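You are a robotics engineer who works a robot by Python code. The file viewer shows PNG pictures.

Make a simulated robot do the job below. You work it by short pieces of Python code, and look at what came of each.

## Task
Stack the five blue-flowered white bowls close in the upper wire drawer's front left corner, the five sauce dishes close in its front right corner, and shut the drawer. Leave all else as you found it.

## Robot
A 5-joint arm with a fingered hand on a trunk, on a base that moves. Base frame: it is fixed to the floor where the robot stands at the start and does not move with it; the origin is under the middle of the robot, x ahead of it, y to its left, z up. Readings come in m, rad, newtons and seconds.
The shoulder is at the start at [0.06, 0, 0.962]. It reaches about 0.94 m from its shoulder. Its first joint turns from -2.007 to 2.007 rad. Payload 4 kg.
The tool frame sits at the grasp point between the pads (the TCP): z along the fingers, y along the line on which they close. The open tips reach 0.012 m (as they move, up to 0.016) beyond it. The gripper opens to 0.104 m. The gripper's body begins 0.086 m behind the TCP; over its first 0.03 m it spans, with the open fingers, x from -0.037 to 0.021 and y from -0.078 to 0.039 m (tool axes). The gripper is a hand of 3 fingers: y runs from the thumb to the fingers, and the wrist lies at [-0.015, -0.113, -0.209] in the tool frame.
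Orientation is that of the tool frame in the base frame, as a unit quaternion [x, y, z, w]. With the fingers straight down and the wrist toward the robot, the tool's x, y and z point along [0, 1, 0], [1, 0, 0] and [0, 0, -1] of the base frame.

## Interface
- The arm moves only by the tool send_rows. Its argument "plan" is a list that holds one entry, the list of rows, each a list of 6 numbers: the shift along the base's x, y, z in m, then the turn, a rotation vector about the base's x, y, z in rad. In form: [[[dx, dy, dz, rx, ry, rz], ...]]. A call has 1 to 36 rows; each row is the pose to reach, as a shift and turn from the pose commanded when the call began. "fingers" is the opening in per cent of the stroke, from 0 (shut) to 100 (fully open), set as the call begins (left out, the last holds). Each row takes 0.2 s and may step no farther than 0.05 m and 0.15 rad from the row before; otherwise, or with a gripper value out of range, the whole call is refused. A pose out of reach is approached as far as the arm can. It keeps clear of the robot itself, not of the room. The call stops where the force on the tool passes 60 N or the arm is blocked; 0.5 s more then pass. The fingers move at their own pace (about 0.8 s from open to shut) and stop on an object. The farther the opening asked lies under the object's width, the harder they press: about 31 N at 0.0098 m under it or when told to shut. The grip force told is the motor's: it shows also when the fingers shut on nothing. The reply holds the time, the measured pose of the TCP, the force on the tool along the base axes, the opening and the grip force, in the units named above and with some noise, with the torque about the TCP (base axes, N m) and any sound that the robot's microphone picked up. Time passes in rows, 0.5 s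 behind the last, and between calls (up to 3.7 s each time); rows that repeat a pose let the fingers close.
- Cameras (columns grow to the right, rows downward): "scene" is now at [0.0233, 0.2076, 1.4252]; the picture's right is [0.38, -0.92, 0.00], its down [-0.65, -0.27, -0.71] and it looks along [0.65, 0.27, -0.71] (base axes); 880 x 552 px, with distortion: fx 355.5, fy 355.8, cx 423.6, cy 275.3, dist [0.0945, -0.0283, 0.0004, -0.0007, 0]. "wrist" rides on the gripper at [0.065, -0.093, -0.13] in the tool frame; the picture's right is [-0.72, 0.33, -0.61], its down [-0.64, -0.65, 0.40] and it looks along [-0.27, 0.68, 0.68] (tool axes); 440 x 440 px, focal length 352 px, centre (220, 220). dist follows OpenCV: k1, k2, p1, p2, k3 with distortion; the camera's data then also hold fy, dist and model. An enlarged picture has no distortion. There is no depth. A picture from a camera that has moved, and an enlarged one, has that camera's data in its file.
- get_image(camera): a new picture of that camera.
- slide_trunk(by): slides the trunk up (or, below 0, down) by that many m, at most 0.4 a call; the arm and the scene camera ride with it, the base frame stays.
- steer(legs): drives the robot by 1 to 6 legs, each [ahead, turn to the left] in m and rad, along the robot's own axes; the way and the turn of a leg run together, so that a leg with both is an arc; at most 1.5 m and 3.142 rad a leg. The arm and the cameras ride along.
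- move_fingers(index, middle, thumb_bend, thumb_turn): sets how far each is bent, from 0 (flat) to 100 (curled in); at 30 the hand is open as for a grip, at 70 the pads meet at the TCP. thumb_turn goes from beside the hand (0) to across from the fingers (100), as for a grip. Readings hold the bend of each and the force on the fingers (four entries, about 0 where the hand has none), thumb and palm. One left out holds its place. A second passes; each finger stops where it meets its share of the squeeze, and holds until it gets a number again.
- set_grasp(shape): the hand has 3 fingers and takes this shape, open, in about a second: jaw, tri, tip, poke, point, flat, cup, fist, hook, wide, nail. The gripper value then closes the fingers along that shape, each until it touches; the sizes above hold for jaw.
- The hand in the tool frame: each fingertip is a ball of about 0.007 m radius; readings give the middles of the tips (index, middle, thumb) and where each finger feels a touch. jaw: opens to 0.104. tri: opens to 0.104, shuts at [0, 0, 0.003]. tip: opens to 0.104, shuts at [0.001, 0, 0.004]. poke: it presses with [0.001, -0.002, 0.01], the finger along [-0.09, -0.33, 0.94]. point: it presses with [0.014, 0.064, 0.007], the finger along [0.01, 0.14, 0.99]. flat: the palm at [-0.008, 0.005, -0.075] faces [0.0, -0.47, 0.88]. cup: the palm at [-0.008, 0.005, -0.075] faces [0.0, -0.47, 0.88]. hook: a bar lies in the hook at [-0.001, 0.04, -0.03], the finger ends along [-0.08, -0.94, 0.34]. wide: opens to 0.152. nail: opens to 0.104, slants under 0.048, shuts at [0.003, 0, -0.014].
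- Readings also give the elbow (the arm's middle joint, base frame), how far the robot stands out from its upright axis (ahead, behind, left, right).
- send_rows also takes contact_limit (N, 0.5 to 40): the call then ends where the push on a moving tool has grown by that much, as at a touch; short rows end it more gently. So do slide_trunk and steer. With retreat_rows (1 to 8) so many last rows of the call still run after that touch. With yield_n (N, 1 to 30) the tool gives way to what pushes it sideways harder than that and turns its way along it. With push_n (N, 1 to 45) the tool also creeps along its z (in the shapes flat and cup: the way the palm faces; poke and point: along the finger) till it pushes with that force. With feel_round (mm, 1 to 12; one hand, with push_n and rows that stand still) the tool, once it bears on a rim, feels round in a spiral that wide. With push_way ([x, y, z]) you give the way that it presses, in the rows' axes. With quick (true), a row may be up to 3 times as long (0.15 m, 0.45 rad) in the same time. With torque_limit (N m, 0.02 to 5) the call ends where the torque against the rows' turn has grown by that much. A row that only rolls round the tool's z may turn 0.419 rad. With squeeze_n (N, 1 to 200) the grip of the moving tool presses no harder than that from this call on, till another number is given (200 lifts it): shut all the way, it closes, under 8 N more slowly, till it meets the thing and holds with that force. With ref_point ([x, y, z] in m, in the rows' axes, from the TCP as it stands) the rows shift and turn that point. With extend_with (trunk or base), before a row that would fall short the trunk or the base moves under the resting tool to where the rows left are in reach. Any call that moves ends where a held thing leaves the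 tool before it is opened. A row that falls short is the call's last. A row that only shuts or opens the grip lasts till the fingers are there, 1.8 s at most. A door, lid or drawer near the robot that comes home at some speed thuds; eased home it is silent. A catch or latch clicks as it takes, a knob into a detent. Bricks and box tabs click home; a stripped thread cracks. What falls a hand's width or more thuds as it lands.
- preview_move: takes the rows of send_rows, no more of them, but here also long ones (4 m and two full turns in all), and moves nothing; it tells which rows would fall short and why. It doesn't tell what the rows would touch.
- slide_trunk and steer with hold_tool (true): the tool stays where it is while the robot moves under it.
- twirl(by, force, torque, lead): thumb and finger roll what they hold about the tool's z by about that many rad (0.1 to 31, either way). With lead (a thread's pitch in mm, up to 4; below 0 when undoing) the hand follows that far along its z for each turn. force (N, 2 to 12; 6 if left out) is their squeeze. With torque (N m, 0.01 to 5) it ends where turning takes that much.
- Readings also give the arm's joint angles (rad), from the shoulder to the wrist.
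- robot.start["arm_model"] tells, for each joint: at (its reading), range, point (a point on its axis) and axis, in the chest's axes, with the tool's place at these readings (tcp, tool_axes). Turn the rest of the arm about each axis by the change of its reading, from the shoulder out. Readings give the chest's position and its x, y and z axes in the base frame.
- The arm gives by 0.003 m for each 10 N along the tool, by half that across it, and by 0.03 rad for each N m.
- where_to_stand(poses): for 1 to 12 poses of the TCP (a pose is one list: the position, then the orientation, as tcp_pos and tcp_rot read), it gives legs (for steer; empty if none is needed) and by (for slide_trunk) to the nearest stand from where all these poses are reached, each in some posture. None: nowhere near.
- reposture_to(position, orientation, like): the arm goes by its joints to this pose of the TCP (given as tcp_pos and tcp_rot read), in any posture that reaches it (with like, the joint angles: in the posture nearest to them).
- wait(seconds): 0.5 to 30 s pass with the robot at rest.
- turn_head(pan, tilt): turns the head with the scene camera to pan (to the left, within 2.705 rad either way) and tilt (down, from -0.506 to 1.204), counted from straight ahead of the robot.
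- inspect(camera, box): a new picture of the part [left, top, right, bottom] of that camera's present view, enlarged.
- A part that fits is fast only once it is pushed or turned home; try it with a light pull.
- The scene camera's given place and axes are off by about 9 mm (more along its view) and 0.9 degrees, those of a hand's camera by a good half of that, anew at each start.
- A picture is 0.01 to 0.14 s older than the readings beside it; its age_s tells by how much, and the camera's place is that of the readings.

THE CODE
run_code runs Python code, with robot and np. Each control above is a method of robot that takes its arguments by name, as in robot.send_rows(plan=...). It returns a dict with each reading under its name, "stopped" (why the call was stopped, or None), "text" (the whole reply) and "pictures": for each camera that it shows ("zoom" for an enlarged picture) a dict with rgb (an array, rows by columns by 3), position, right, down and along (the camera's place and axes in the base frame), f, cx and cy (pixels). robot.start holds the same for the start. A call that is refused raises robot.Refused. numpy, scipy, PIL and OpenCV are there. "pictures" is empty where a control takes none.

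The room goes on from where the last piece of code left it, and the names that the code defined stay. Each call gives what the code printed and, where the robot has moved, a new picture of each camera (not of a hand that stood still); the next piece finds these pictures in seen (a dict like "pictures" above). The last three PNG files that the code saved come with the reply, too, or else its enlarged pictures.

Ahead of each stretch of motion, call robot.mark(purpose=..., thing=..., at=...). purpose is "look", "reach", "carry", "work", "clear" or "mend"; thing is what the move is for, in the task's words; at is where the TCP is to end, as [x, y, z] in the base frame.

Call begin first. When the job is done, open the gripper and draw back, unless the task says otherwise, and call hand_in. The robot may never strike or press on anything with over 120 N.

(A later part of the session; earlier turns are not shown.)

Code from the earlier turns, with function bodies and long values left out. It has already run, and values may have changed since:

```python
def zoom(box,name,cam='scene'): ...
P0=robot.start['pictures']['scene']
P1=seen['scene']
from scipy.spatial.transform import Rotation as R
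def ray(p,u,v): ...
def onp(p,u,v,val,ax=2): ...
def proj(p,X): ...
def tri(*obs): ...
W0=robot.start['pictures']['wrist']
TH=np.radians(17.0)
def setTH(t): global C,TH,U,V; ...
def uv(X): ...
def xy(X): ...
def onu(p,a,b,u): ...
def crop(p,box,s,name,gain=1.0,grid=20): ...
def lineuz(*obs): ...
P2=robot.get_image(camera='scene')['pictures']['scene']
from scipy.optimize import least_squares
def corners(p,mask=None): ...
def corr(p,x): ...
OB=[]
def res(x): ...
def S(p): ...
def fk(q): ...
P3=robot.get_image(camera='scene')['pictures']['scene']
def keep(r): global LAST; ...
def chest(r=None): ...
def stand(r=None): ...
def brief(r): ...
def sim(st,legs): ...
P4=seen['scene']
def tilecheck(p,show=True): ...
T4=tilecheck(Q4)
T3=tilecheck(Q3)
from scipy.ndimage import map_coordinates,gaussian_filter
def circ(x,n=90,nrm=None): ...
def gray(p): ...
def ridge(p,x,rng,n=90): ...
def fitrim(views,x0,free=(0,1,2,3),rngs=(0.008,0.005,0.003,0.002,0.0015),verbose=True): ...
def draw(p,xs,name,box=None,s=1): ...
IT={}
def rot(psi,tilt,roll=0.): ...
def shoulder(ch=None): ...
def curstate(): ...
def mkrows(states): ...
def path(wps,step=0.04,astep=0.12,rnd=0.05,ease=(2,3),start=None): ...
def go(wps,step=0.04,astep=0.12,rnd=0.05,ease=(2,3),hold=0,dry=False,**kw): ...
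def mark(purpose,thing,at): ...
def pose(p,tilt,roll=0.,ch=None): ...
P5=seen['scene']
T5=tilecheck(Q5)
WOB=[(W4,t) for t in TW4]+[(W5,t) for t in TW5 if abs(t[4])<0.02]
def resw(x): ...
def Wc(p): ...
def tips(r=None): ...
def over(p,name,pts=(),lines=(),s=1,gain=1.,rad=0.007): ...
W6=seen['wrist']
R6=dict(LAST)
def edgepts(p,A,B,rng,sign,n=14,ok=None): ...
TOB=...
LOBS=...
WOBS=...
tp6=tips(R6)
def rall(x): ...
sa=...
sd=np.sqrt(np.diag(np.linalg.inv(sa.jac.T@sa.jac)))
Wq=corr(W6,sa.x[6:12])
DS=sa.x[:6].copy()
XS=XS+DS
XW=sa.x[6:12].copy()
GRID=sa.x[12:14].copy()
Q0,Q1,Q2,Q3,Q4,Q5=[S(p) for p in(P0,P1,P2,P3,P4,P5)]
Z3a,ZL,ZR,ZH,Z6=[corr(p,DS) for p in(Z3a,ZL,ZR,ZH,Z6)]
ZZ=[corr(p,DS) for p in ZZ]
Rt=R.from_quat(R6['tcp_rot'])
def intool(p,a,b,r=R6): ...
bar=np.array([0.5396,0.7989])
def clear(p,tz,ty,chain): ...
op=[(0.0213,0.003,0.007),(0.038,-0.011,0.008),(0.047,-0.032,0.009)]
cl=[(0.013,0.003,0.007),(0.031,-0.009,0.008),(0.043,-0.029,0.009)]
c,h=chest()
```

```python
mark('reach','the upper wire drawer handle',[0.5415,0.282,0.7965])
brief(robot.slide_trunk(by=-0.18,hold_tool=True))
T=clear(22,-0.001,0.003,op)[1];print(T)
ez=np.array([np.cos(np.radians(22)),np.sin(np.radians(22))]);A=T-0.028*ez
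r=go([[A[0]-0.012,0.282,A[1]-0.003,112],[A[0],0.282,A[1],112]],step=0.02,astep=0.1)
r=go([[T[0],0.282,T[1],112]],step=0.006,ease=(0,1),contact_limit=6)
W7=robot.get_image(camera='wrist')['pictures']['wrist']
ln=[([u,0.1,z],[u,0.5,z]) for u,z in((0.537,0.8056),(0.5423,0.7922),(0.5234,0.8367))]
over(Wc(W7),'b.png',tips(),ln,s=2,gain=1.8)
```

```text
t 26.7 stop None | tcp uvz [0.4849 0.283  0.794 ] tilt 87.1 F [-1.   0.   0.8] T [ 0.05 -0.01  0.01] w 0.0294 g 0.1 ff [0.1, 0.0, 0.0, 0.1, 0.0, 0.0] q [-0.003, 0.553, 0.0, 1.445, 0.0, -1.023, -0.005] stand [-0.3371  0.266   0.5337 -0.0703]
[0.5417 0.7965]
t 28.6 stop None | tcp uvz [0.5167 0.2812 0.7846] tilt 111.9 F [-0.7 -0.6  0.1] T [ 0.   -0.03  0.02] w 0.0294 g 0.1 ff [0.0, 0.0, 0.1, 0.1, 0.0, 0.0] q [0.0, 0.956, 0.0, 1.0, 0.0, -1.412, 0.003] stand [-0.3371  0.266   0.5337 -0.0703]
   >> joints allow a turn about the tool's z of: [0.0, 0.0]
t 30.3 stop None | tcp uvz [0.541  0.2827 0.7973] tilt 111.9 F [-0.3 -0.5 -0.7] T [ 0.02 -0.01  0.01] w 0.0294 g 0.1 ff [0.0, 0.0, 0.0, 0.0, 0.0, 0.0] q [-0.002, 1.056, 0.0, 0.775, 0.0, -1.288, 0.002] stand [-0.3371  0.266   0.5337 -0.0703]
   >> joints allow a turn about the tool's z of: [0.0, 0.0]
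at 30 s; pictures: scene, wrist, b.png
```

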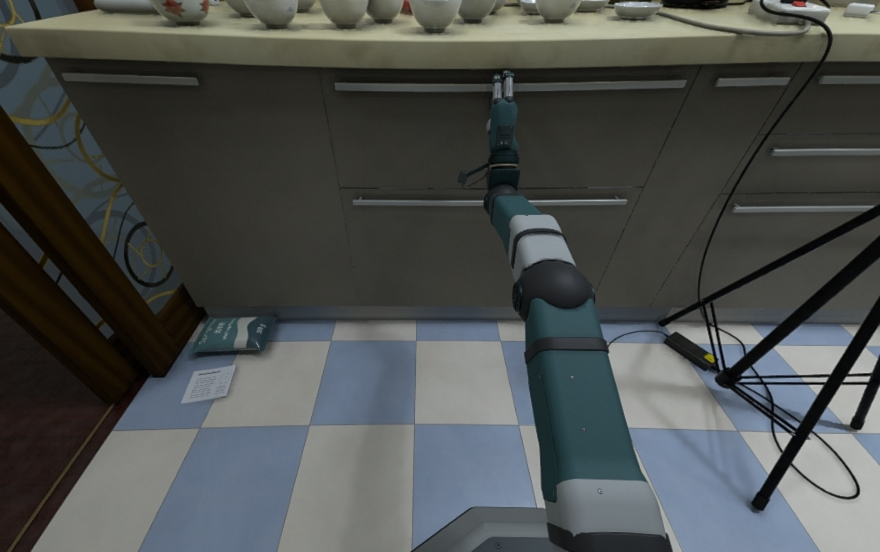

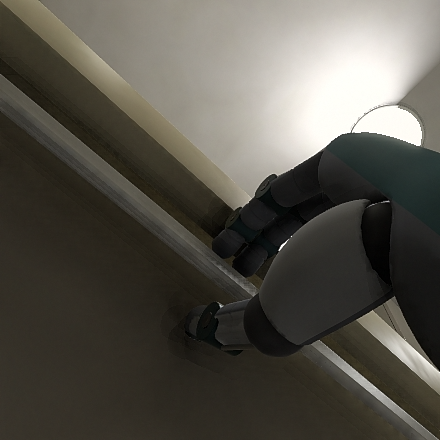

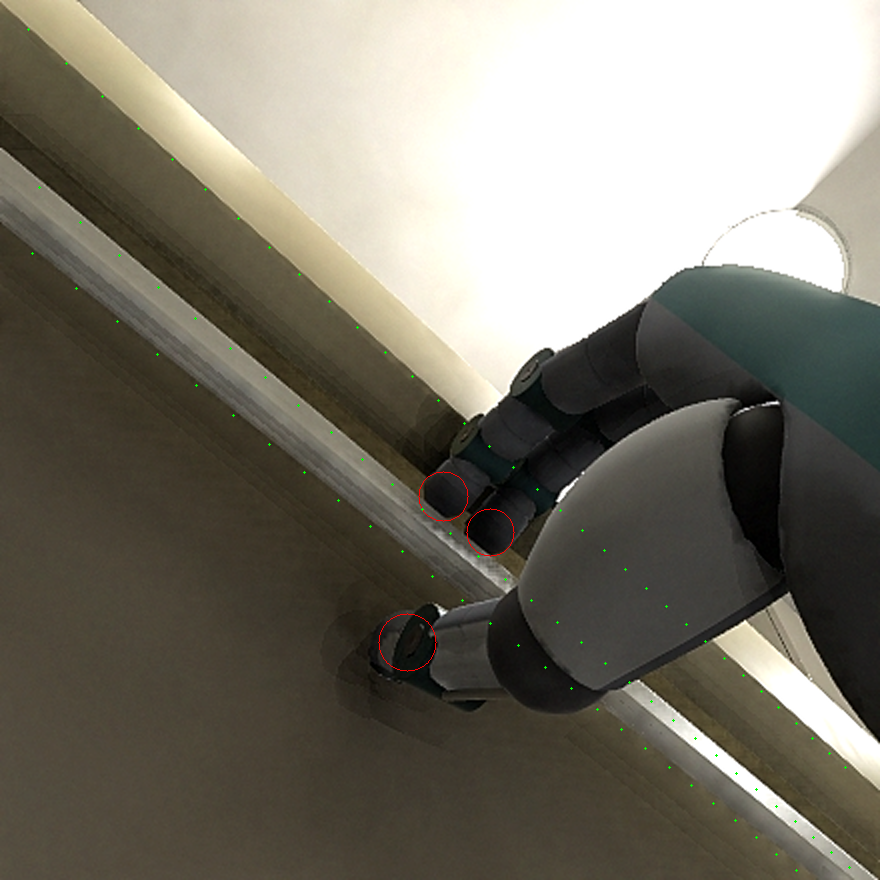

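```python
s0=curstate()
r=go([[s0[0]-0.001,s0[1],s0[2]+0.0035,112]],step=0.001,ease=(0,0),hold=2,fingers=0)
print(r['fingertips'],r['bend']);print([l for l in r['text'].split('\n') if 'touch' in l])
```

```text
t 31.9 stop None | tcp uvz [0.542  0.2803 0.8005] tilt 111.9 F [ 6.7 -1.1  2.2] T [ 0.07 -0.15 -0.01] w 0.0095 g 30.8 ff [17.7, 8.0, 0.1, 0.0, 27.7, 0.0] q [0.0, 1.058, 0.0, 0.763, 0.0, -1.278, 0.003] stand [-0.3369  0.266   0.5338 -0.0829]
   >> mean force: [2.56, 0.99, 1.22]
   >> touch: [[0.0077, 0.0059, 0.0018], [-0.0104, 0.0062, 0.0018], [0.0009, -0.0069, -0.0034]]
   >> joints allow a turn about the tool's z of: [0.0, 0.0]
[[0.0083, 0.0092, 0.0035], [-0.0103, 0.0096, 0.0033], [0.0008, -0.0101, 0.0017]] [69.0, 68.0, 66.0, 100.0]
['touch: [[0.0077, 0.0059, 0.0018], [-0.0104, 0.0062, 0.0018], [0.0009, -0.0069, -0.0034]]']
at 32 s; pictures: scene, wrist
```

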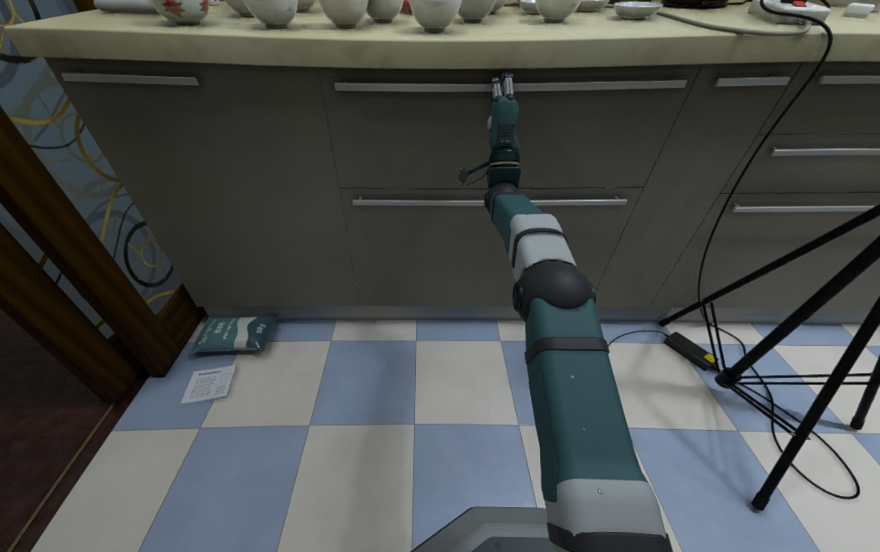

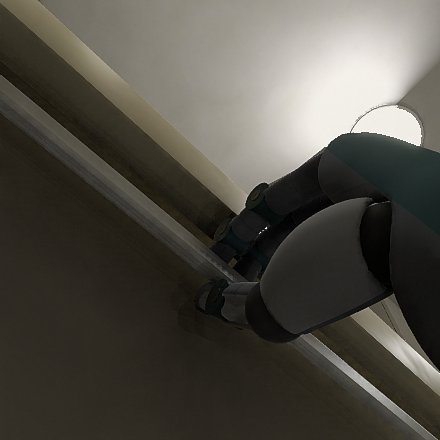

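```python
s0=curstate();HB=s0.copy()
mark('work','the upper wire drawer',[s0[0]-0.32,s0[1],s0[2]])
r=go([[s0[0]-0.32,s0[1]+0.001,s0[2],112]],step=0.016,ease=(7,5),hold=1)
print(r['fingertips'],r['bend'])
```

```text
t 37.6 stop None | tcp uvz [0.2219 0.282  0.7997] tilt 111.9 F [ 4.2 -3.9  2. ] T [ 0.05 -0.05  0.01] w 0.0037 g 30.8 ff [8.3, 10.3, 0.1, 0.1, 24.1, 0.0] q [-0.002, 0.157, 0.0, 2.286, 0.0, -1.902, 0.002] stand [-0.3371  0.2658  0.5337 -0.0774]
   >> touch: [[0.0105, 0.0137, -0.0157], [-0.0089, 0.0009, 0.0026], [0.0021, 0.0022, -0.0074]]
   >> joints allow a turn about the tool's z of: [0.0, 0.0]
[[0.0076, 0.0075, 0.0026], [-0.0113, 0.0011, -0.0005], [0.0015, 0.0021, -0.0017]] [70.0, 72.0, 72.0, 100.0]
at 38 s; pictures: scene, wrist
```

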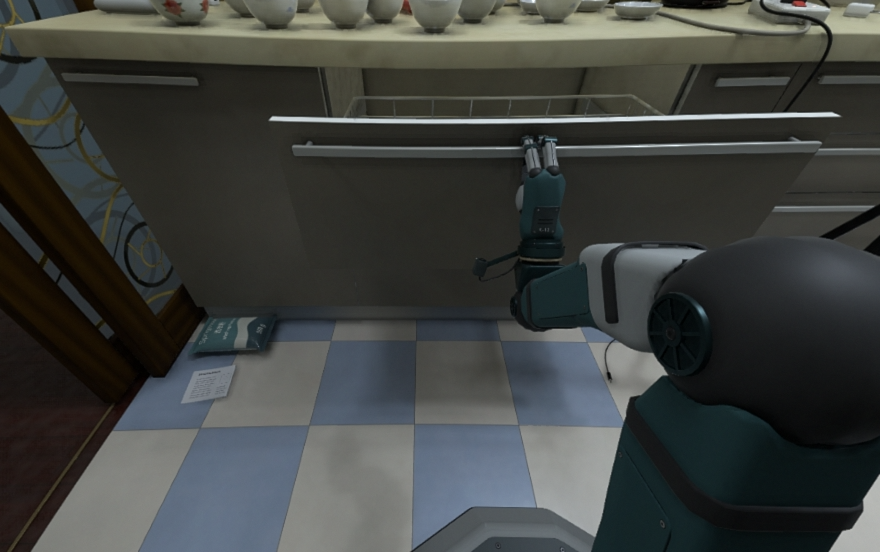

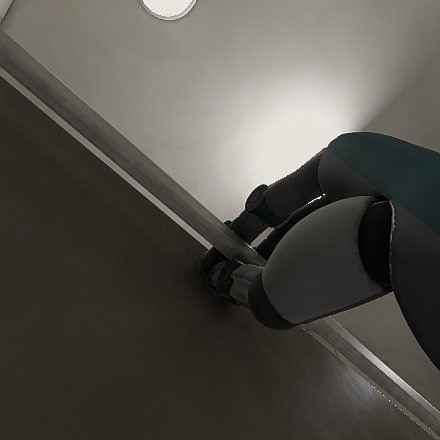

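```python
s0=curstate()
ez=np.array([np.cos(np.radians(20)),0,np.sin(np.radians(20)),0,0])
st=[s0-0.001*ez,s0-0.005*ez,s0-0.010*ez-[0,0,0,1,0]]
st=np.vstack([st,path([s0-0.035*ez-[0,0,0,6,0],[0.14,0.282,0.765,92]],step=0.02,start=st[-1],ease=(1,2),rnd=0.02)])
qs=np.array([pose(xy(s[:3]),s[3],s[4])[1]['q'] for s in st]);print(qs)
mark('clear','the upper wire drawer handle',st[-1])
```

```text
[[-0.0035  0.1567  2.2884 -1.9041]
 [-0.0035  0.1508  2.3017 -1.9115]
 [-0.0035  0.1295  2.3263 -1.8973]
 [-0.0035  0.0913  2.3684 -1.8707]
 [-0.0036  0.0088  2.4503 -1.8039]
 [-0.0038 -0.0855  2.5285 -1.7118]
 [-0.004  -0.1893  2.5992 -1.5992]
 [-0.0041 -0.263   2.6412 -1.5145]
 [-0.0041 -0.3012  2.6606 -1.4692]]
at 38 s; pictures: none, as the robot has not moved
```

```python
st=[s0-0.001*ez,s0-0.005*ez,s0-0.010*ez-[0,0,0,1,0]]
st=np.vstack([st,path([s0-0.03*ez-[0,0,0,3,0],[0.163,0.282,0.778,106]],step=0.018,start=st[-1],ease=(1,1),rnd=0.02)])
qs=np.array([pose(xy(s[:3]),s[3],s[4])[1]['q'] for s in st]);print(qs)
assert qs[:,2].max()<2.56 and qs[:,3].min()>-2.0
mark('clear','the upper wire drawer handle',st[-1])
r=brief(robot.send_rows(plan=[mkrows(st)],fingers=30))
Zd=S(zoom([250,60,600,200],'z.png'))
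print('bar',onp(Zd,440,300,0.799))
```

```text
[[-0.0035  0.1567  2.2884 -1.9041]
 [-0.0035  0.1508  2.3017 -1.9115]
 [-0.0035  0.1295  2.3263 -1.8973]
 [-0.0035  0.104   2.3619 -1.8921]
 [-0.0037  0.0531  2.4311 -1.8807]
 [-0.0039  0.0019  2.4978 -1.868 ]
 [-0.004  -0.0243  2.5305 -1.8604]]
t 40.2 stop None | tcp uvz [0.1614 0.2821 0.7785] tilt 106.4 F [ 0.4 -0.4 -0.5] T [ 0.01  0.05 -0.02] w 0.0319 g 0.1 ff [0.1, 0.0, 0.0, 0.1, 0.1, 0.0] q [-0.005, -0.023, 0.0, 2.531, 0.0, -1.869, -0.002] stand [-0.3371  0.266   0.5337 -0.0703]
   >> joints allow a turn about the tool's z of: [0.0, 0.0]
bar [0.0979 0.4857 0.799 ]
at 40 s; pictures: scene, wrist, z.png
```

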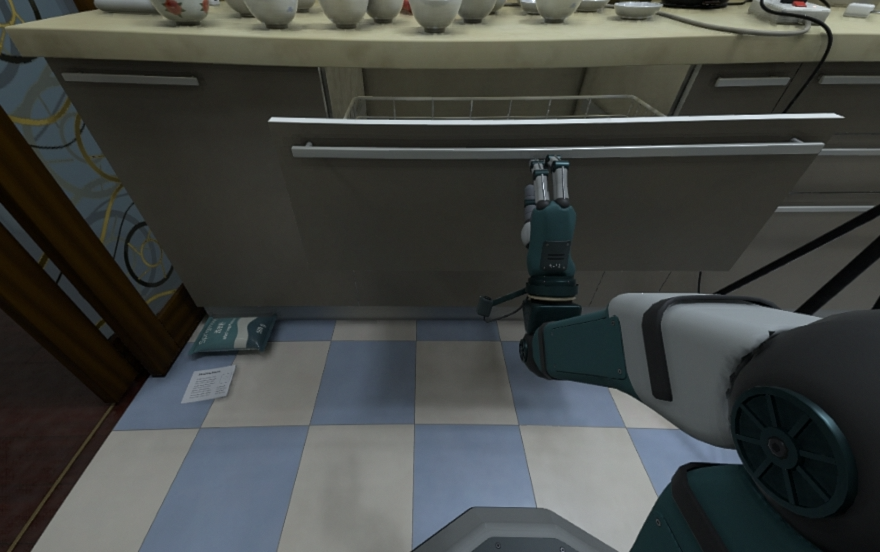

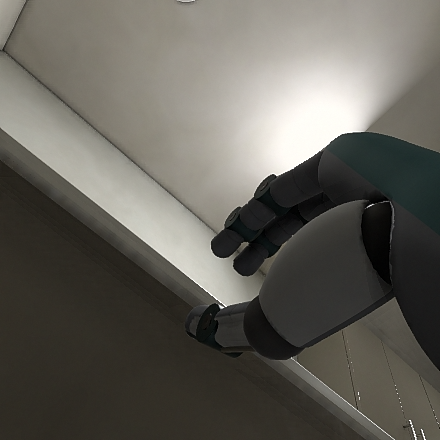

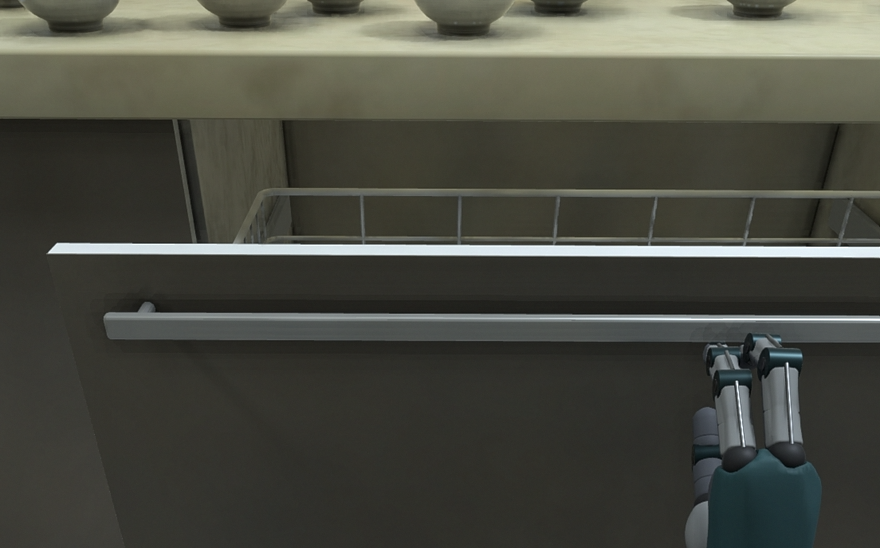

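```python
print('bar',uv(onp(Zd,440,327,0.799)),onu(Zd,104,325,0.205))
Q8=S(seen['scene'])
mark('reach','the first blue-flowered bowl',[0.62,0.414,0.93])
brief(robot.slide_trunk(by=0.4))
Q9=S(robot.get_image(camera='scene')['pictures']['scene'])
brief(robot.slide_trunk(by=0.3))
```

```text
bar [0.1973 0.4349 0.799 ] [0.205  0.6276 0.7962]
t 45.9 stop None | tcp uvz [0.1607 0.2835 1.1782] tilt 106.4 F [0.2 0.4 1. ] T [-0.04 -0.02  0.02] w 0.0319 g 0.0 ff [0.1, 0.1, 0.1, 0.1, 0.0, 0.1] q [-0.005, -0.03, 0.0, 2.529, 0.0, -1.861, -0.002] stand [-0.3372  0.267   0.9316 -0.0703]
t 50.2 stop None | tcp uvz [0.1609 0.2843 1.478 ] tilt 106.4 F [0.7 0.7 0.4] T [0.   0.01 0.02] w 0.0319 g 0.1 ff [0.0, 0.0, 0.1, 0.0, 0.0, 0.0] q [-0.005, -0.028, 0.0, 2.527, 0.0, -1.862, -0.002] stand [-0.3358  0.2674  1.2313 -0.0703]
at 50 s; pictures: scene, wrist
```

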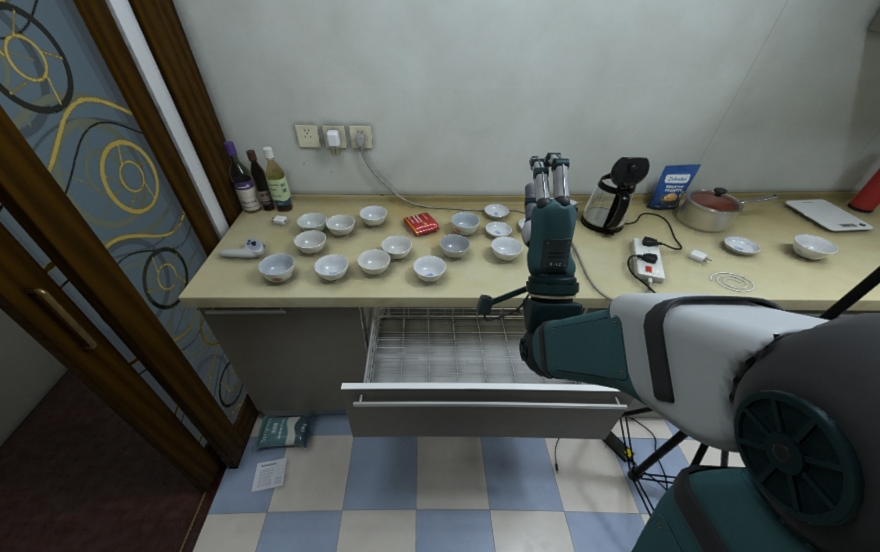

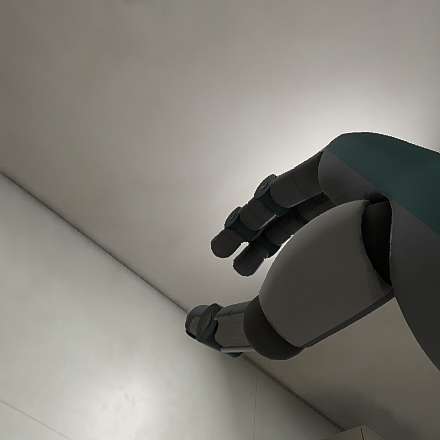

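```python
Q10=S(seen['scene'])
Z10=S(zoom([330,295,530,420],'z0.png'))
Z10b=S(zoom([690,200,860,300],'z1.png'))
crop(Q9,(280,220,660,400),2.4,'z2.png',1.3)
Z10c=S(robot.inspect(camera='scene',box=[290,190,450,290])['pictures']['zoom'])
Z10d=S(robot.inspect(camera='scene',box=[400,190,560,290])['pictures']['zoom'])
```

```text
at 50 s; pictures: z0.png, z1.png, z2.png
```

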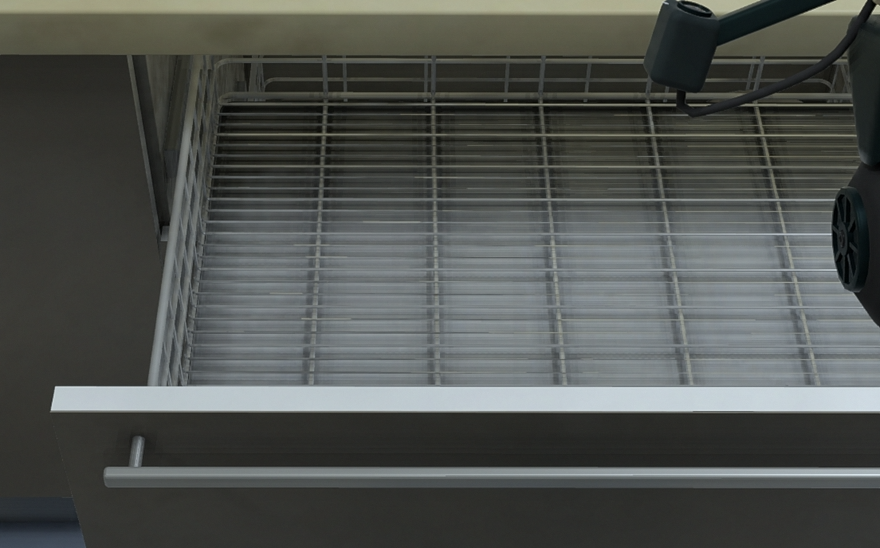

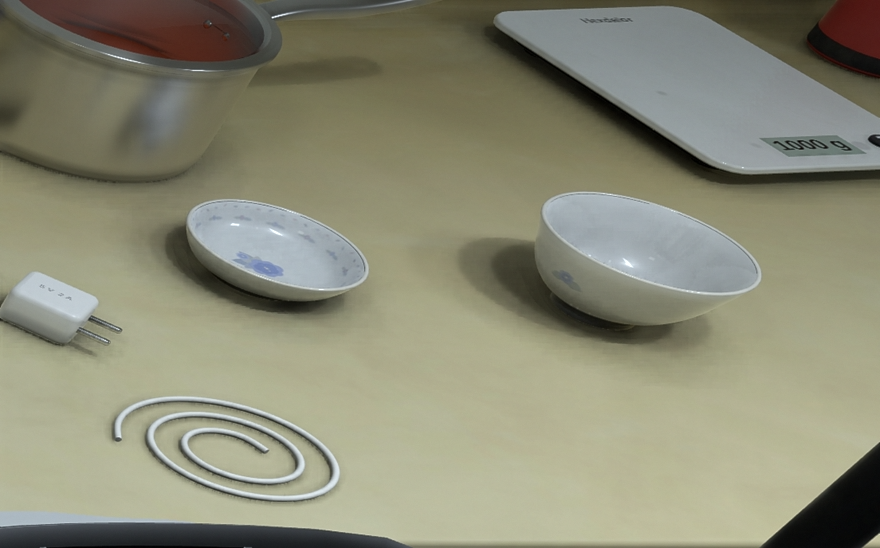

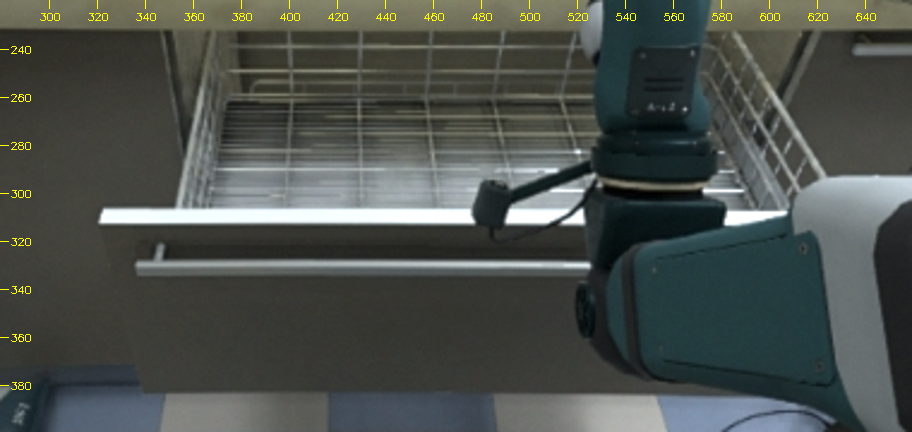

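```python
print('bar',lineuz((Z10,440,477),(Zd,440,327),(Q9,450,330.5)))
print('panel top front',lineuz((Z10,440,410),(Zd,440,255),(Q9,450,313)),'back',lineuz((Z10,440,386),(Zd,440,245),(Q9,450,307)))
print('back bottom rail',lineuz((Z10,440,95),(Q9,450,260)))
for z in(0.58,0.6,0.62,0.64): print(z,'floor wires',[uv(onp(Z10,a,b,z)).round(3).tolist() for a,b in((188,380),(310,380),(437,380),(564,380),(222,100),(326,100))])
print('top rail back',[onu(Zd,440,192,u) for u in(0.66,0.68,0.70,0.72)])
print('left top rail',[uv(onp(Z10,154,380,z)) for z in(0.7,0.74,0.78)],[uv(onp(Q9,354,306,z)) for z in(0.7,0.74,0.78)])
IT['B5']=np.r_[uv(tri((Z10b,652,243),(Q1,449,173))[0]),0.055]
for k in IT:
    vs={'B1':[ZZ[0],Z10c],'B4':[ZZ[0],Z10c],'B2':[ZZ[1],Z10c,Z10d,ZL],'B3':[ZZ[1],ZZ[2],Z3a,Z10d],'D1':[ZZ[2],Z3a,ZR],'D2':[ZZ[2],Z3a,Z10d],'D3':[ZZ[2],Z3a],'D4':[ZZ[2],Z3a,Z10d],'D5':[Z10b,Q1,Q4],'B5':[Z10b,Q1]}[k]
    print(k,end='');IT[k]=fitrim(vs,np.r_[IT[k][:2],0.940 if k[0]=='B' else 0.909,0.0555 if k[0]=='B' else 0.05],rngs=(0.005,0.004,0.003,0.002,0.0015,0.001))
draw(Z10b,IT.values(),'a.png');draw(Z10d,IT.values(),'b.png');draw(ZL,IT.values(),'c.png')
```

```text
bar (array([0.2002, 0.7982]), array([ 0.0009,  0.0004, -0.0012]))
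panel top front (array([0.2264, 0.8287]), array([-0.0005, -0.0002,  0.0007])) back (array([0.2438, 0.8288]), array([-0.0001, -0.0001,  0.0002]))
back bottom rail (array([0.7033, 0.5958]), array([-0., -0.]))
0.58 floor wires [[0.406, 0.613, 0.58], [0.407, 0.515, 0.58], [0.407, 0.412, 0.58], [0.407, 0.308, 0.58], [0.711, 0.613, 0.58], [0.711, 0.513, 0.58]]
0.6 floor wires [[0.394, 0.61, 0.6], [0.394, 0.513, 0.6], [0.394, 0.412, 0.6], [0.394, 0.311, 0.6], [0.693, 0.61, 0.6], [0.693, 0.512, 0.6]]
0.62 floor wires [[0.381, 0.607, 0.62], [0.381, 0.512, 0.62], [0.381, 0.413, 0.62], [0.381, 0.313, 0.62], [0.675, 0.607, 0.62], [0.675, 0.511, 0.62]]
0.64 floor wires [[0.368, 0.604, 0.64], [0.368, 0.511, 0.64], [0.368, 0.413, 0.64], [0.369, 0.315, 0.64], [0.656, 0.603, 0.64], [0.657, 0.509, 0.64]]
top rail back [array([0.66  , 0.4319, 0.7453]), array([0.68  , 0.4317, 0.7399]), array([0.7   , 0.4316, 0.7345]), array([0.72  , 0.4314, 0.7291])]
left top rail [array([0.33  , 0.6194, 0.7   ]), array([0.3046, 0.6122, 0.74  ]), array([0.2791, 0.6051, 0.78  ])] [array([0.3708, 0.6241, 0.7   ]), array([0.3321, 0.6136, 0.74  ]), array([0.2935, 0.6031, 0.78  ])]
B1   fit [0.6244 0.7438 0.9389 0.0546] n [90, 90] med 0.06
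B2   fit [0.6187 0.4132 0.9389 0.0545] n [90, 90, 90, 84] med 0.1
B3   fit [0.7332 0.1326 0.9397 0.0545] n [89, 90, 90, 90] med 0.15
B4   fit [0.9574 0.6378 0.9391 0.0545] n [90, 90] med 0.13
D1   fit [ 0.7574 -0.0594  0.9104  0.0497] n [90, 90, 88] med 0.2
D2   fit [0.8848 0.1348 0.9115 0.0497] n [77, 89, 90] med 0.2
D3   fit [ 0.9148 -0.002   0.9114  0.0496] n [90, 52] med 0.16
D4   fit [1.0258 0.1202 0.9113 0.0497] n [88, 58, 90] med 0.2
D5   fit [ 0.7695 -0.7054  0.9158  0.0493] n [90, 59, 56] med 0.29
B5   fit [ 0.7246 -0.894   0.9765  0.049 ] n [5, 4] med 0.24
at 50 s; pictures: a.png, b.png, c.png
```

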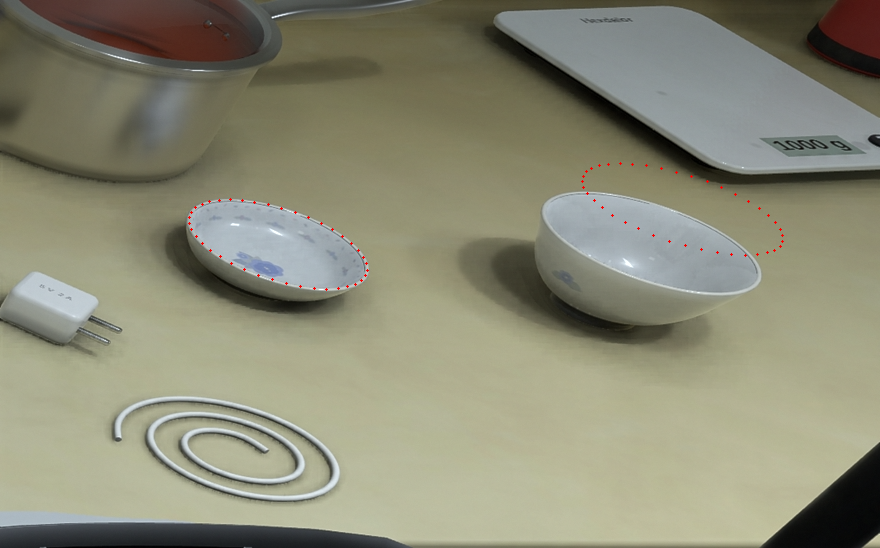

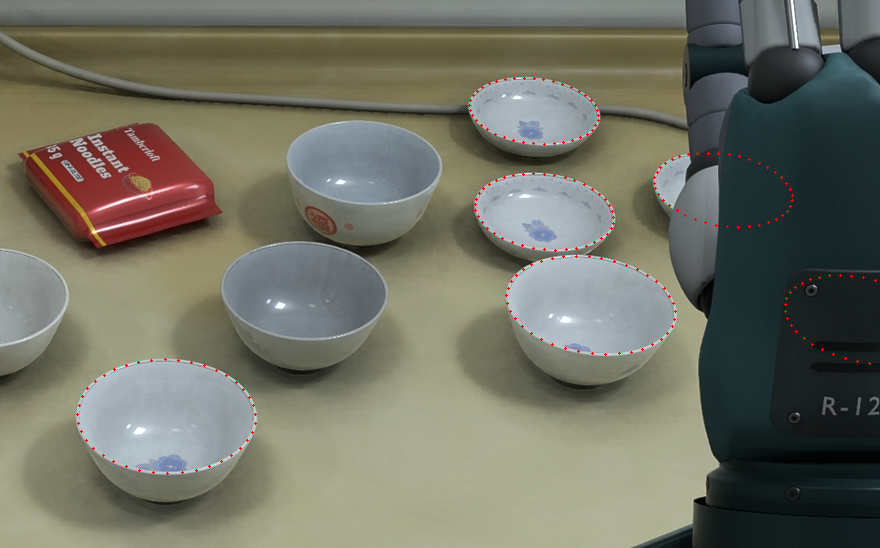

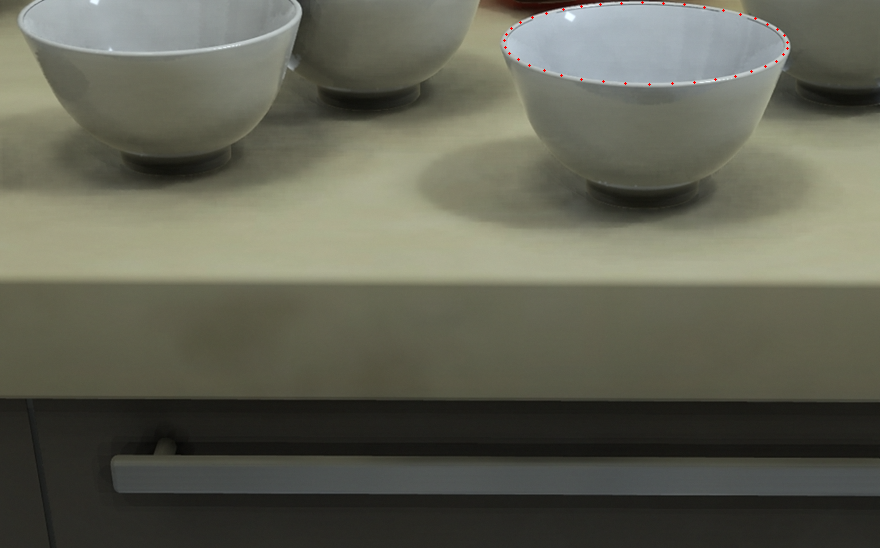

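```python
IT['B5']=fitrim([Z10b],np.r_[uv(onp(Z10b,652,243,0.9391)),0.0545],free=(0,1));IT['D5']=fitrim([Z10b],np.r_[uv(onp(Z10b,278,245,0.911)),0.0497],free=(0,1))
st=stand();print(st)
r=brief(robot.steer(legs=[[float(0.19-st[0]),0.0]]))
r=robot.turn_head(pan=0.25,tilt=1.2)
```

```text
fit [ 0.7407 -0.9131  0.9391  0.0545] n [90] med 0.06
   fit [ 0.7761 -0.7123  0.911   0.0497] n [90] med 0.08
[-0.3358  0.2674  1.2313 -0.0703]
t 53.3 stop None | tcp uvz [0.6879 0.2814 1.4791] tilt 106.4 F [ 0.3  0.2 -0.2] T [ 0.01  0.01 -0.02] w 0.0319 g 0.1 ff [0.0, 0.1, 0.0, 0.1, 0.1, 0.1] q [-0.005, -0.03, 0.0, 2.527, 0.0, -1.861, -0.002] stand [ 0.188   0.265   1.2313 -0.1427]
at 55 s; pictures: scene, wrist
```

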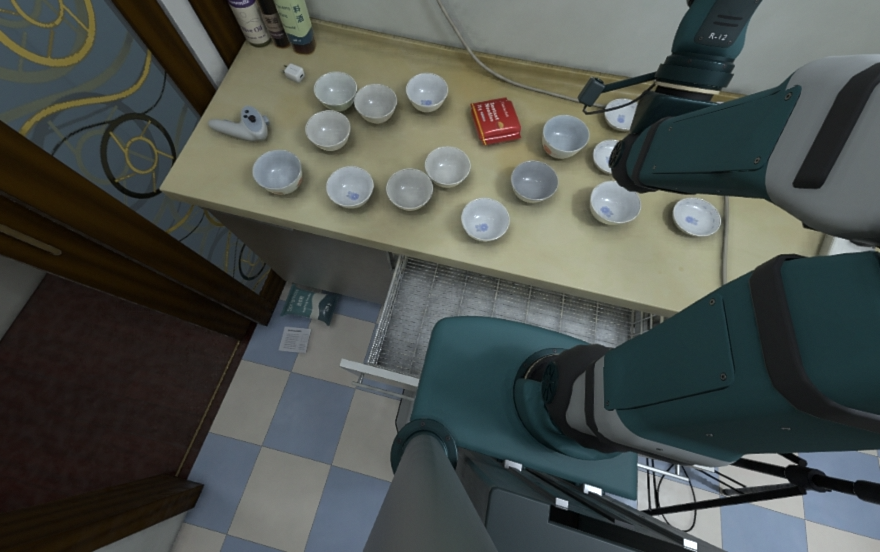

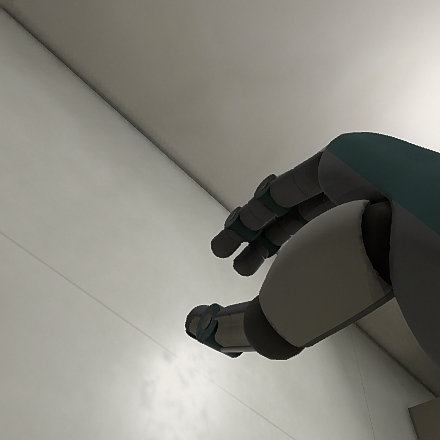

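```python
Q11=S(seen['scene']);tilecheck(Q11)
Z11=S(zoom([325,310,450,400],'z0.png'))
Z11b=S(zoom([290,60,520,250],'z1.png'))
Z11c=S(zoom([600,280,760,500],'z2.png'))
```

```text
[[317.     304.       0.       4.       0.0216   0.001 ]
 [290.4971 371.2885  -1.       4.       0.0006   0.0031]
 [261.2686 445.4544  -2.       4.       0.0002   0.0032]
 [330.8386 464.656   -2.       3.      -0.0004   0.0024]
 [719.6857 494.3817  -1.      -2.      -0.0007  -0.0019]
 [804.5489 519.05    -1.      -3.      -0.0002  -0.0004]
 [226.1731 533.796   -3.       4.      -0.0002   0.0034]]
at 55 s; pictures: z0.png, z1.png, z2.png
```

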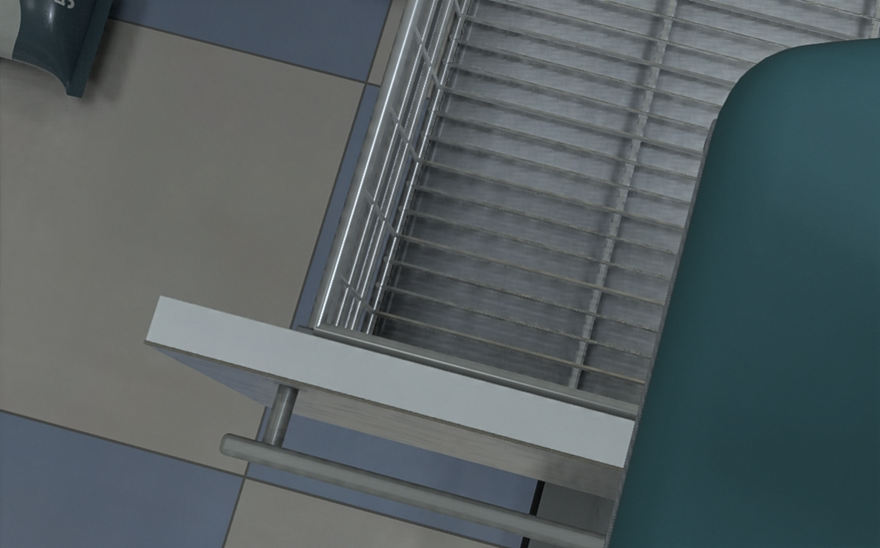

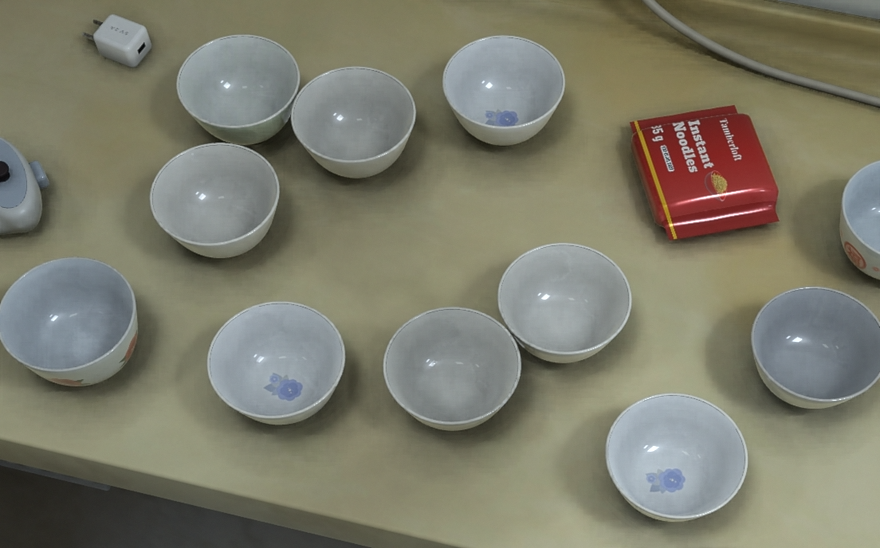

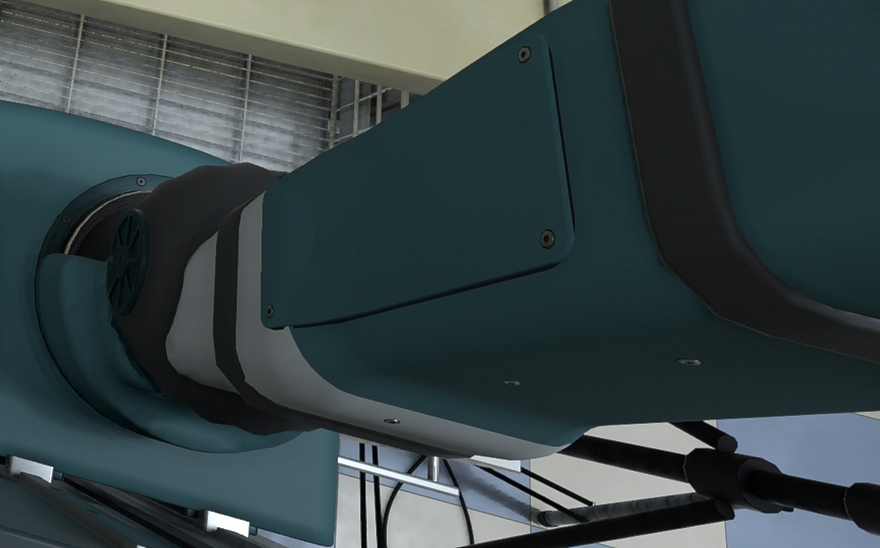

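```python
print('panel',uv(onp(Z11,161,296,0.829)),uv(onp(Z11,632,420,0.829)),uv(onp(Z11,146,342,0.829)))
print('front rail',[uv(onp(Z11,a,b,0.735)) for a,b in((330,332),(630,412))],'plate?',uv(onp(Z11,480,364,0.735)))
print('left top rail',[uv(onp(Z11,a,b,0.735)) for a,b in((319,320),(411,20))])
print('left bottom rail',[uv(onp(Z11,a,b,0.597)) for a,b in((371,325),(465,20))])
print('floor wires',[uv(onp(Z11,a,b,0.595)).round(4).tolist() for a,b in((500,341),(500,316),(500,290),(500,265),(500,240),(577,380),(665,20))])
print('right bottom rail',uv(onp(Z11c,334,110,0.597)),'cross',uv(onp(Z11c,246,110,0.59)),uv(onp(Z11c,160,90,0.59)),uv(onp(Z11c,72,80,0.59)),'right top rail',uv(onp(Z11c,405,100,0.735)))
print('handle',uv(onp(Z11,222,444,0.799)),uv(onp(Z11c,457,492,0.799)),uv(onp(Z11c,520,470,0.829)))
for k in('B1','B2','B4'): print(k,IT[k],end='');fitrim([Z11b],IT[k],free=(0,1))
OT={}
for k,a in dict(o2=(452,364),o3=(564,297),o6=(353,114),o7=(238,81),o8=(214,193),o4=(818,342)).items():
    print(k,end='');OT[k]=fitrim([Z11b],np.r_[uv(onp(Z11b,*a,0.939)),0.0545],free=(0,1))
# profiles: silhouette points -> (radius, height)
def sil(p,c,pts):
    out=[]
    for a,b in pts:
        o,d=ray(p,a,b);o=uv(o);d=uv(d);t=((c[:2]-o[:2])@d[:2])/(d[:2]@d[:2]);X=o+t*d;out.append((round(np.linalg.norm(X[:2]-c[:2]),4),round(X[2]-c[2],4)))
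    return np.array(out)
print(sil(ZL,IT['B2'],[(501,48),(510,72),(520,100),(533,128),(555,157),(580,178),(588,190),(590,198)]))
print(sil(ZR,IT['D1'],[(220,62),(225,82),(237,103),(252,117),(258,124)]))
crop(ZL,(480,0,820,230),2.6,'a.png',1.2);crop(ZR,(200,20,460,160),3.4,'b.png',1.2)
```

```text
panel [0.2434 0.6572 0.829 ] [0.2438 0.475  0.829 ] [0.2261 0.6571 0.829 ]
front rail [array([0.2536, 0.6076, 0.735 ]), array([0.2534, 0.4791, 0.735 ])] plate? [0.2566 0.5439 0.735 ]
left top rail [array([0.2571, 0.6135, 0.735 ]), array([0.3892, 0.6131, 0.735 ])]
left bottom rail [array([0.2719, 0.6126, 0.597 ]), array([0.4264, 0.6107, 0.597 ])]
floor wires [[0.2802, 0.5513, 0.595], [0.2914, 0.5545, 0.595], [0.3032, 0.5578, 0.595], [0.3146, 0.561, 0.595], [0.3261, 0.5643, 0.595], [0.2719, 0.5111, 0.595], [0.4518, 0.5139, 0.595]]
right bottom rail [ 0.5787 -0.0957  0.597 ] cross [0.5553 0.0021 0.59  ] [0.5543 0.1039 0.59  ] [0.5403 0.2076 0.59  ] right top rail [ 0.5566 -0.0955  0.735 ]
handle [0.1989 0.6242 0.799 ] [ 0.1994 -0.1093  0.799 ] [ 0.2278 -0.1394  0.829 ]
B1 [0.6244 0.7438 0.9389 0.0546]   fit [0.625  0.7438 0.9389 0.0546] n [90] med 0.08
B2 [0.6187 0.4132 0.9389 0.0545]   fit [0.6193 0.413  0.9389 0.0545] n [90] med 0.14
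B4 [0.9574 0.6378 0.9391 0.0545]   fit [0.9582 0.6377 0.9391 0.0545] n [90] med 0.15
o2   fit [0.6551 0.6045 0.939  0.0545] n [90] med 0.15
o3   fit [0.7415 0.531  0.939  0.0545] n [90] med 0.14
o6   fit [0.8873 0.7586 0.939  0.0545] n [90] med 0.14
o7   fit [0.8986 0.8711 0.939  0.0545] n [90] med 0.14
o8   fit [0.7715 0.8484 0.939  0.0545] n [90] med 0.09
o4   fit [0.7502 0.3194 0.939  0.0545] n [74] med 0.08
[[ 0.0555 -0.0023]
 [ 0.0522 -0.011 ]
 [ 0.0485 -0.0213]
 [ 0.0435 -0.0318]
 [ 0.0349 -0.0429]
 [ 0.0249 -0.051 ]
 [ 0.0217 -0.0556]
 [ 0.0209 -0.0587]]
[[ 0.0499 -0.0033]
 [ 0.045  -0.0121]
 [ 0.0366 -0.0212]
 [ 0.0277 -0.0269]
 [ 0.024  -0.0298]]
at 55 s; pictures: a.png, b.png
```

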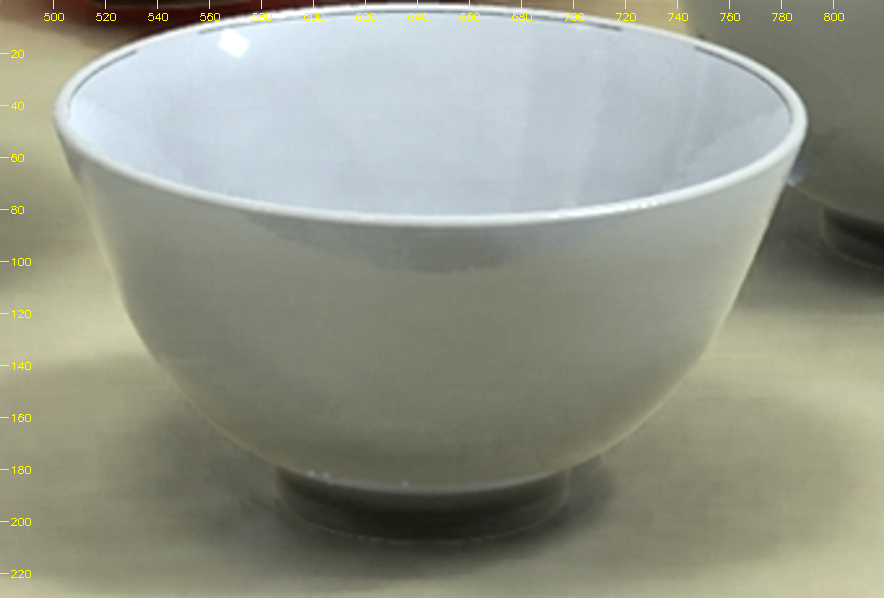

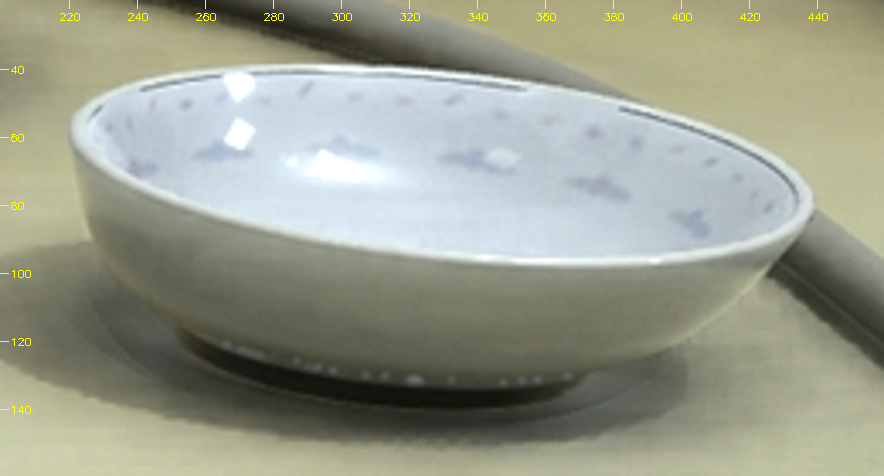

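```python
def tlev(rho):
    return np.degrees(np.arctan(0.6018/0.7987/np.cos(np.radians(rho))))-37.0
def hand(h):
    "spheres in the tool frame, h = y of the tip middles"
    return np.array([[0.006,h,0.001,.007],[0.005,h+.001,-0.017,.0085],[0.004,h-.005,-0.04,.009],[-0.011,h,0.002,.007],[-0.012,h+.005,-0.016,.0085],[-0.015,h+.001,-0.04,.0095],
     [-0.007,0.03,-0.075,.022],[0,-h,0,.008],[0,-h+.002,-0.022,.011],[0,-h+.013,-0.05,.012],[0.005,-0.03,-0.075,.025],[-0.008,-0.02,-0.105,.032],[-0.015,-0.06,-0.14,.037],[-0.015,-0.085,-0.172,.04],[-0.015,-0.113,-0.209,.045],[0.069,-0.103,-0.14,.022]])
NM='iT iD iP mT mD mP kn tT tI tM then palm fl mid wrist cam'.split()
BOX=dict(panel=([0.226,-0.14,0.55],[0.2436,0.658,0.829]),front=([0.24,-0.1,0.58],[0.258,0.617,0.739]),left=([0.25,0.6095,0.58],[0.71,0.617,0.739]),right=([0.25,-0.0995,0.58],[0.71,-0.092,0.739]),counter=([0.523,-3,0.835],[1.2,1.25,0.881]))
def clr(s,h,ch=None,full=False):
    Rr,inf=pose(xy(s[:3]),s[3],s[4],ch);H=hand(h);X=(Rr.apply(H[:,:3])+xy(s[:3]))@C.T;out={}
    for k,(a,b) in BOX.items():
        e=np.maximum(np.array(a)-X,X-np.array(b));d=np.linalg.norm(np.maximum(e,0),axis=1)+np.minimum(e.max(1),0)-H[:,3]
        if k in('left','right'):
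            sg=1 if k=='left' else -1;w=a[1] if k=='left' else b[1]
            d=np.where(X[:,2]<b[2],sg*(w-X[:,1])-H[:,3],d)
        out[k]=(round(float(d.min()),4),NM[d.argmin()])
    return out if full else min(v[0] for v in out.values())
c,h=chest()
def best(side,rho,ch):
    r0,zs,hh=(0.0558,(0.646,0.68,0.72,0.76),0.067) if side>0 else (0.051,(0.618,0.65,0.69,0.73),0.0615)
    res=[]
    for gu in np.arange(0.004,0.07,0.002):
        for gv in np.arange(0.004,0.04,0.002):
            s=[0.258+r0+gu,(0.6095-r0-gv) if side>0 else (-0.092+r0+gv),0,tlev(rho),rho]
            if all(clr(np.r_[s[:2],z,s[3:]],hh,ch)>0.003 for z in zs): res.append((round(np.hypot(gu,gv),3),round(gu,3),round(gv,3),s));break
    if not res: return None
    b=min(res,key=lambda a:a[0]);s=np.r_[b[3][:2],zs[0],b[3][3:]];Rr,inf=pose(xy(s[:3]),s[3],s[4],ch)
    return b[1:3],'beta %.0f'%np.degrees(np.arcsin(Rr.as_matrix()[2,0])),'ydir %.0f'%np.degrees(np.arctan2(*uv(Rr.apply([0,1,0]))[[1,0]])),inf['q'],inf['wrist']
for rho in(0,30,45,-30,-45,168,155,145,-168,-155,-145): print('L',rho,best(1,rho,(c,h)))
for du in(0,0.035):
  for rho in(0,15,25,-15,-25): print('R',du,rho,best(-1,rho,(c+du*U,h)))
```

```text
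L 0 ((np.float64(0.066), np.float64(0.018)), 'beta 0', 'ydir 61', array([-1.0703,  1.616 ,  2.0674, -1.1875]), array([0.3384, 0.4291, 0.8553]))
L 30 ((np.float64(0.048), np.float64(0.004)), 'beta 19', 'ydir 39', array([-1.0927,  1.6871,  2.0425, -1.3039]), array([0.3257, 0.4139, 0.8388]))
L 45 ((np.float64(0.04), np.float64(0.004)), 'beta 31', 'ydir 28', array([-1.0999,  1.7844,  2.0069, -1.4668]), array([0.3118, 0.3894, 0.8176]))
L -30 None
L -45 None
L 168 ((np.float64(0.004), np.float64(0.024)), 'beta -7', 'ydir -94', array([-1.3427,  1.5271,  1.5906,  0.6803]), array([0.3366, 0.6421, 0.8555]))
L 155 ((np.float64(0.004), np.float64(0.024)), 'beta -16', 'ydir -85', array([-1.311 ,  1.5419,  1.5542,  0.7392]), array([0.3504, 0.6462, 0.8516]))
L 145 ((np.float64(0.004), np.float64(0.024)), 'beta -23', 'ydir -79', array([-1.2867,  1.5679,  1.4956,  0.8218]), array([0.3626, 0.6538, 0.8447]))
L -168 ((np.float64(0.004), np.float64(0.022)), 'beta 7', 'ydir -110', array([-1.3978,  1.5411,  1.5583,  0.6986]), array([0.3167, 0.6525, 0.8517]))
L -155 ((np.float64(0.014), np.float64(0.036)), 'beta 16', 'ydir -121', array([-1.3759,  1.566 ,  1.5292,  0.7399]), array([0.3254, 0.6515, 0.8434]))
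L -145 None
R 0 0 ((np.float64(0.026), np.float64(0.028)), 'beta 0', 'ydir -76', array([ 1.3169,  1.7053,  1.9904, -1.1998]), array([0.2922, 0.0931, 0.8273]))
R 0 15 ((np.float64(0.036), np.float64(0.028)), 'beta 9', 'ydir -87', array([ 1.3133,  1.7254,  1.9804, -1.2266]), array([0.2915, 0.098 , 0.8222]))
R 0 25 ((np.float64(0.046), np.float64(0.026)), 'beta 16', 'ydir -94', array([ 1.299 ,  1.7501,  1.964 , -1.266 ]), array([0.2926, 0.1034, 0.8154]))
R 0 -15 ((np.float64(0.018), np.float64(0.026)), 'beta -9', 'ydir -63', array([ 1.312 ,  1.7078,  1.9916, -1.2202]), array([0.2927, 0.0946, 0.827 ]))
R 0 -25 ((np.float64(0.012), np.float64(0.02)), 'beta -16', 'ydir -56', array([ 1.3141,  1.7195,  1.9826, -1.2541]), array([0.2918, 0.0963, 0.8236]))
R 0.035 0 ((np.float64(0.004), np.float64(0.028)), 'beta 0', 'ydir -87', array([ 1.5149,  1.721 ,  2.0073, -1.2323]), array([0.2919, 0.0994, 0.8273]))
R 0.035 15 ((np.float64(0.014), np.float64(0.026)), 'beta 9', 'ydir -99', array([ 1.5105,  1.7412,  1.9966, -1.2587]), array([0.2923, 0.1043, 0.8222]))
R 0.035 25 ((np.float64(0.022), np.float64(0.022)), 'beta 16', 'ydir -106', array([ 1.5005,  1.7663,  1.9799, -1.2981]), array([0.2936, 0.1095, 0.8154]))
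R 0.035 -15 ((np.float64(0.004), np.float64(0.028)), 'beta -9', 'ydir -73', array([ 1.4803,  1.7231,  2.0078, -1.2516]), array([0.2975, 0.1008, 0.827 ]))
R 0.035 -25 ((np.float64(0.004), np.float64(0.024)), 'beta -16', 'ydir -64', array([ 1.4579,  1.7352,  1.999 , -1.2861]), array([0.3009, 0.1033, 0.8236]))
at 55 s; pictures: none, as the robot has not moved
```

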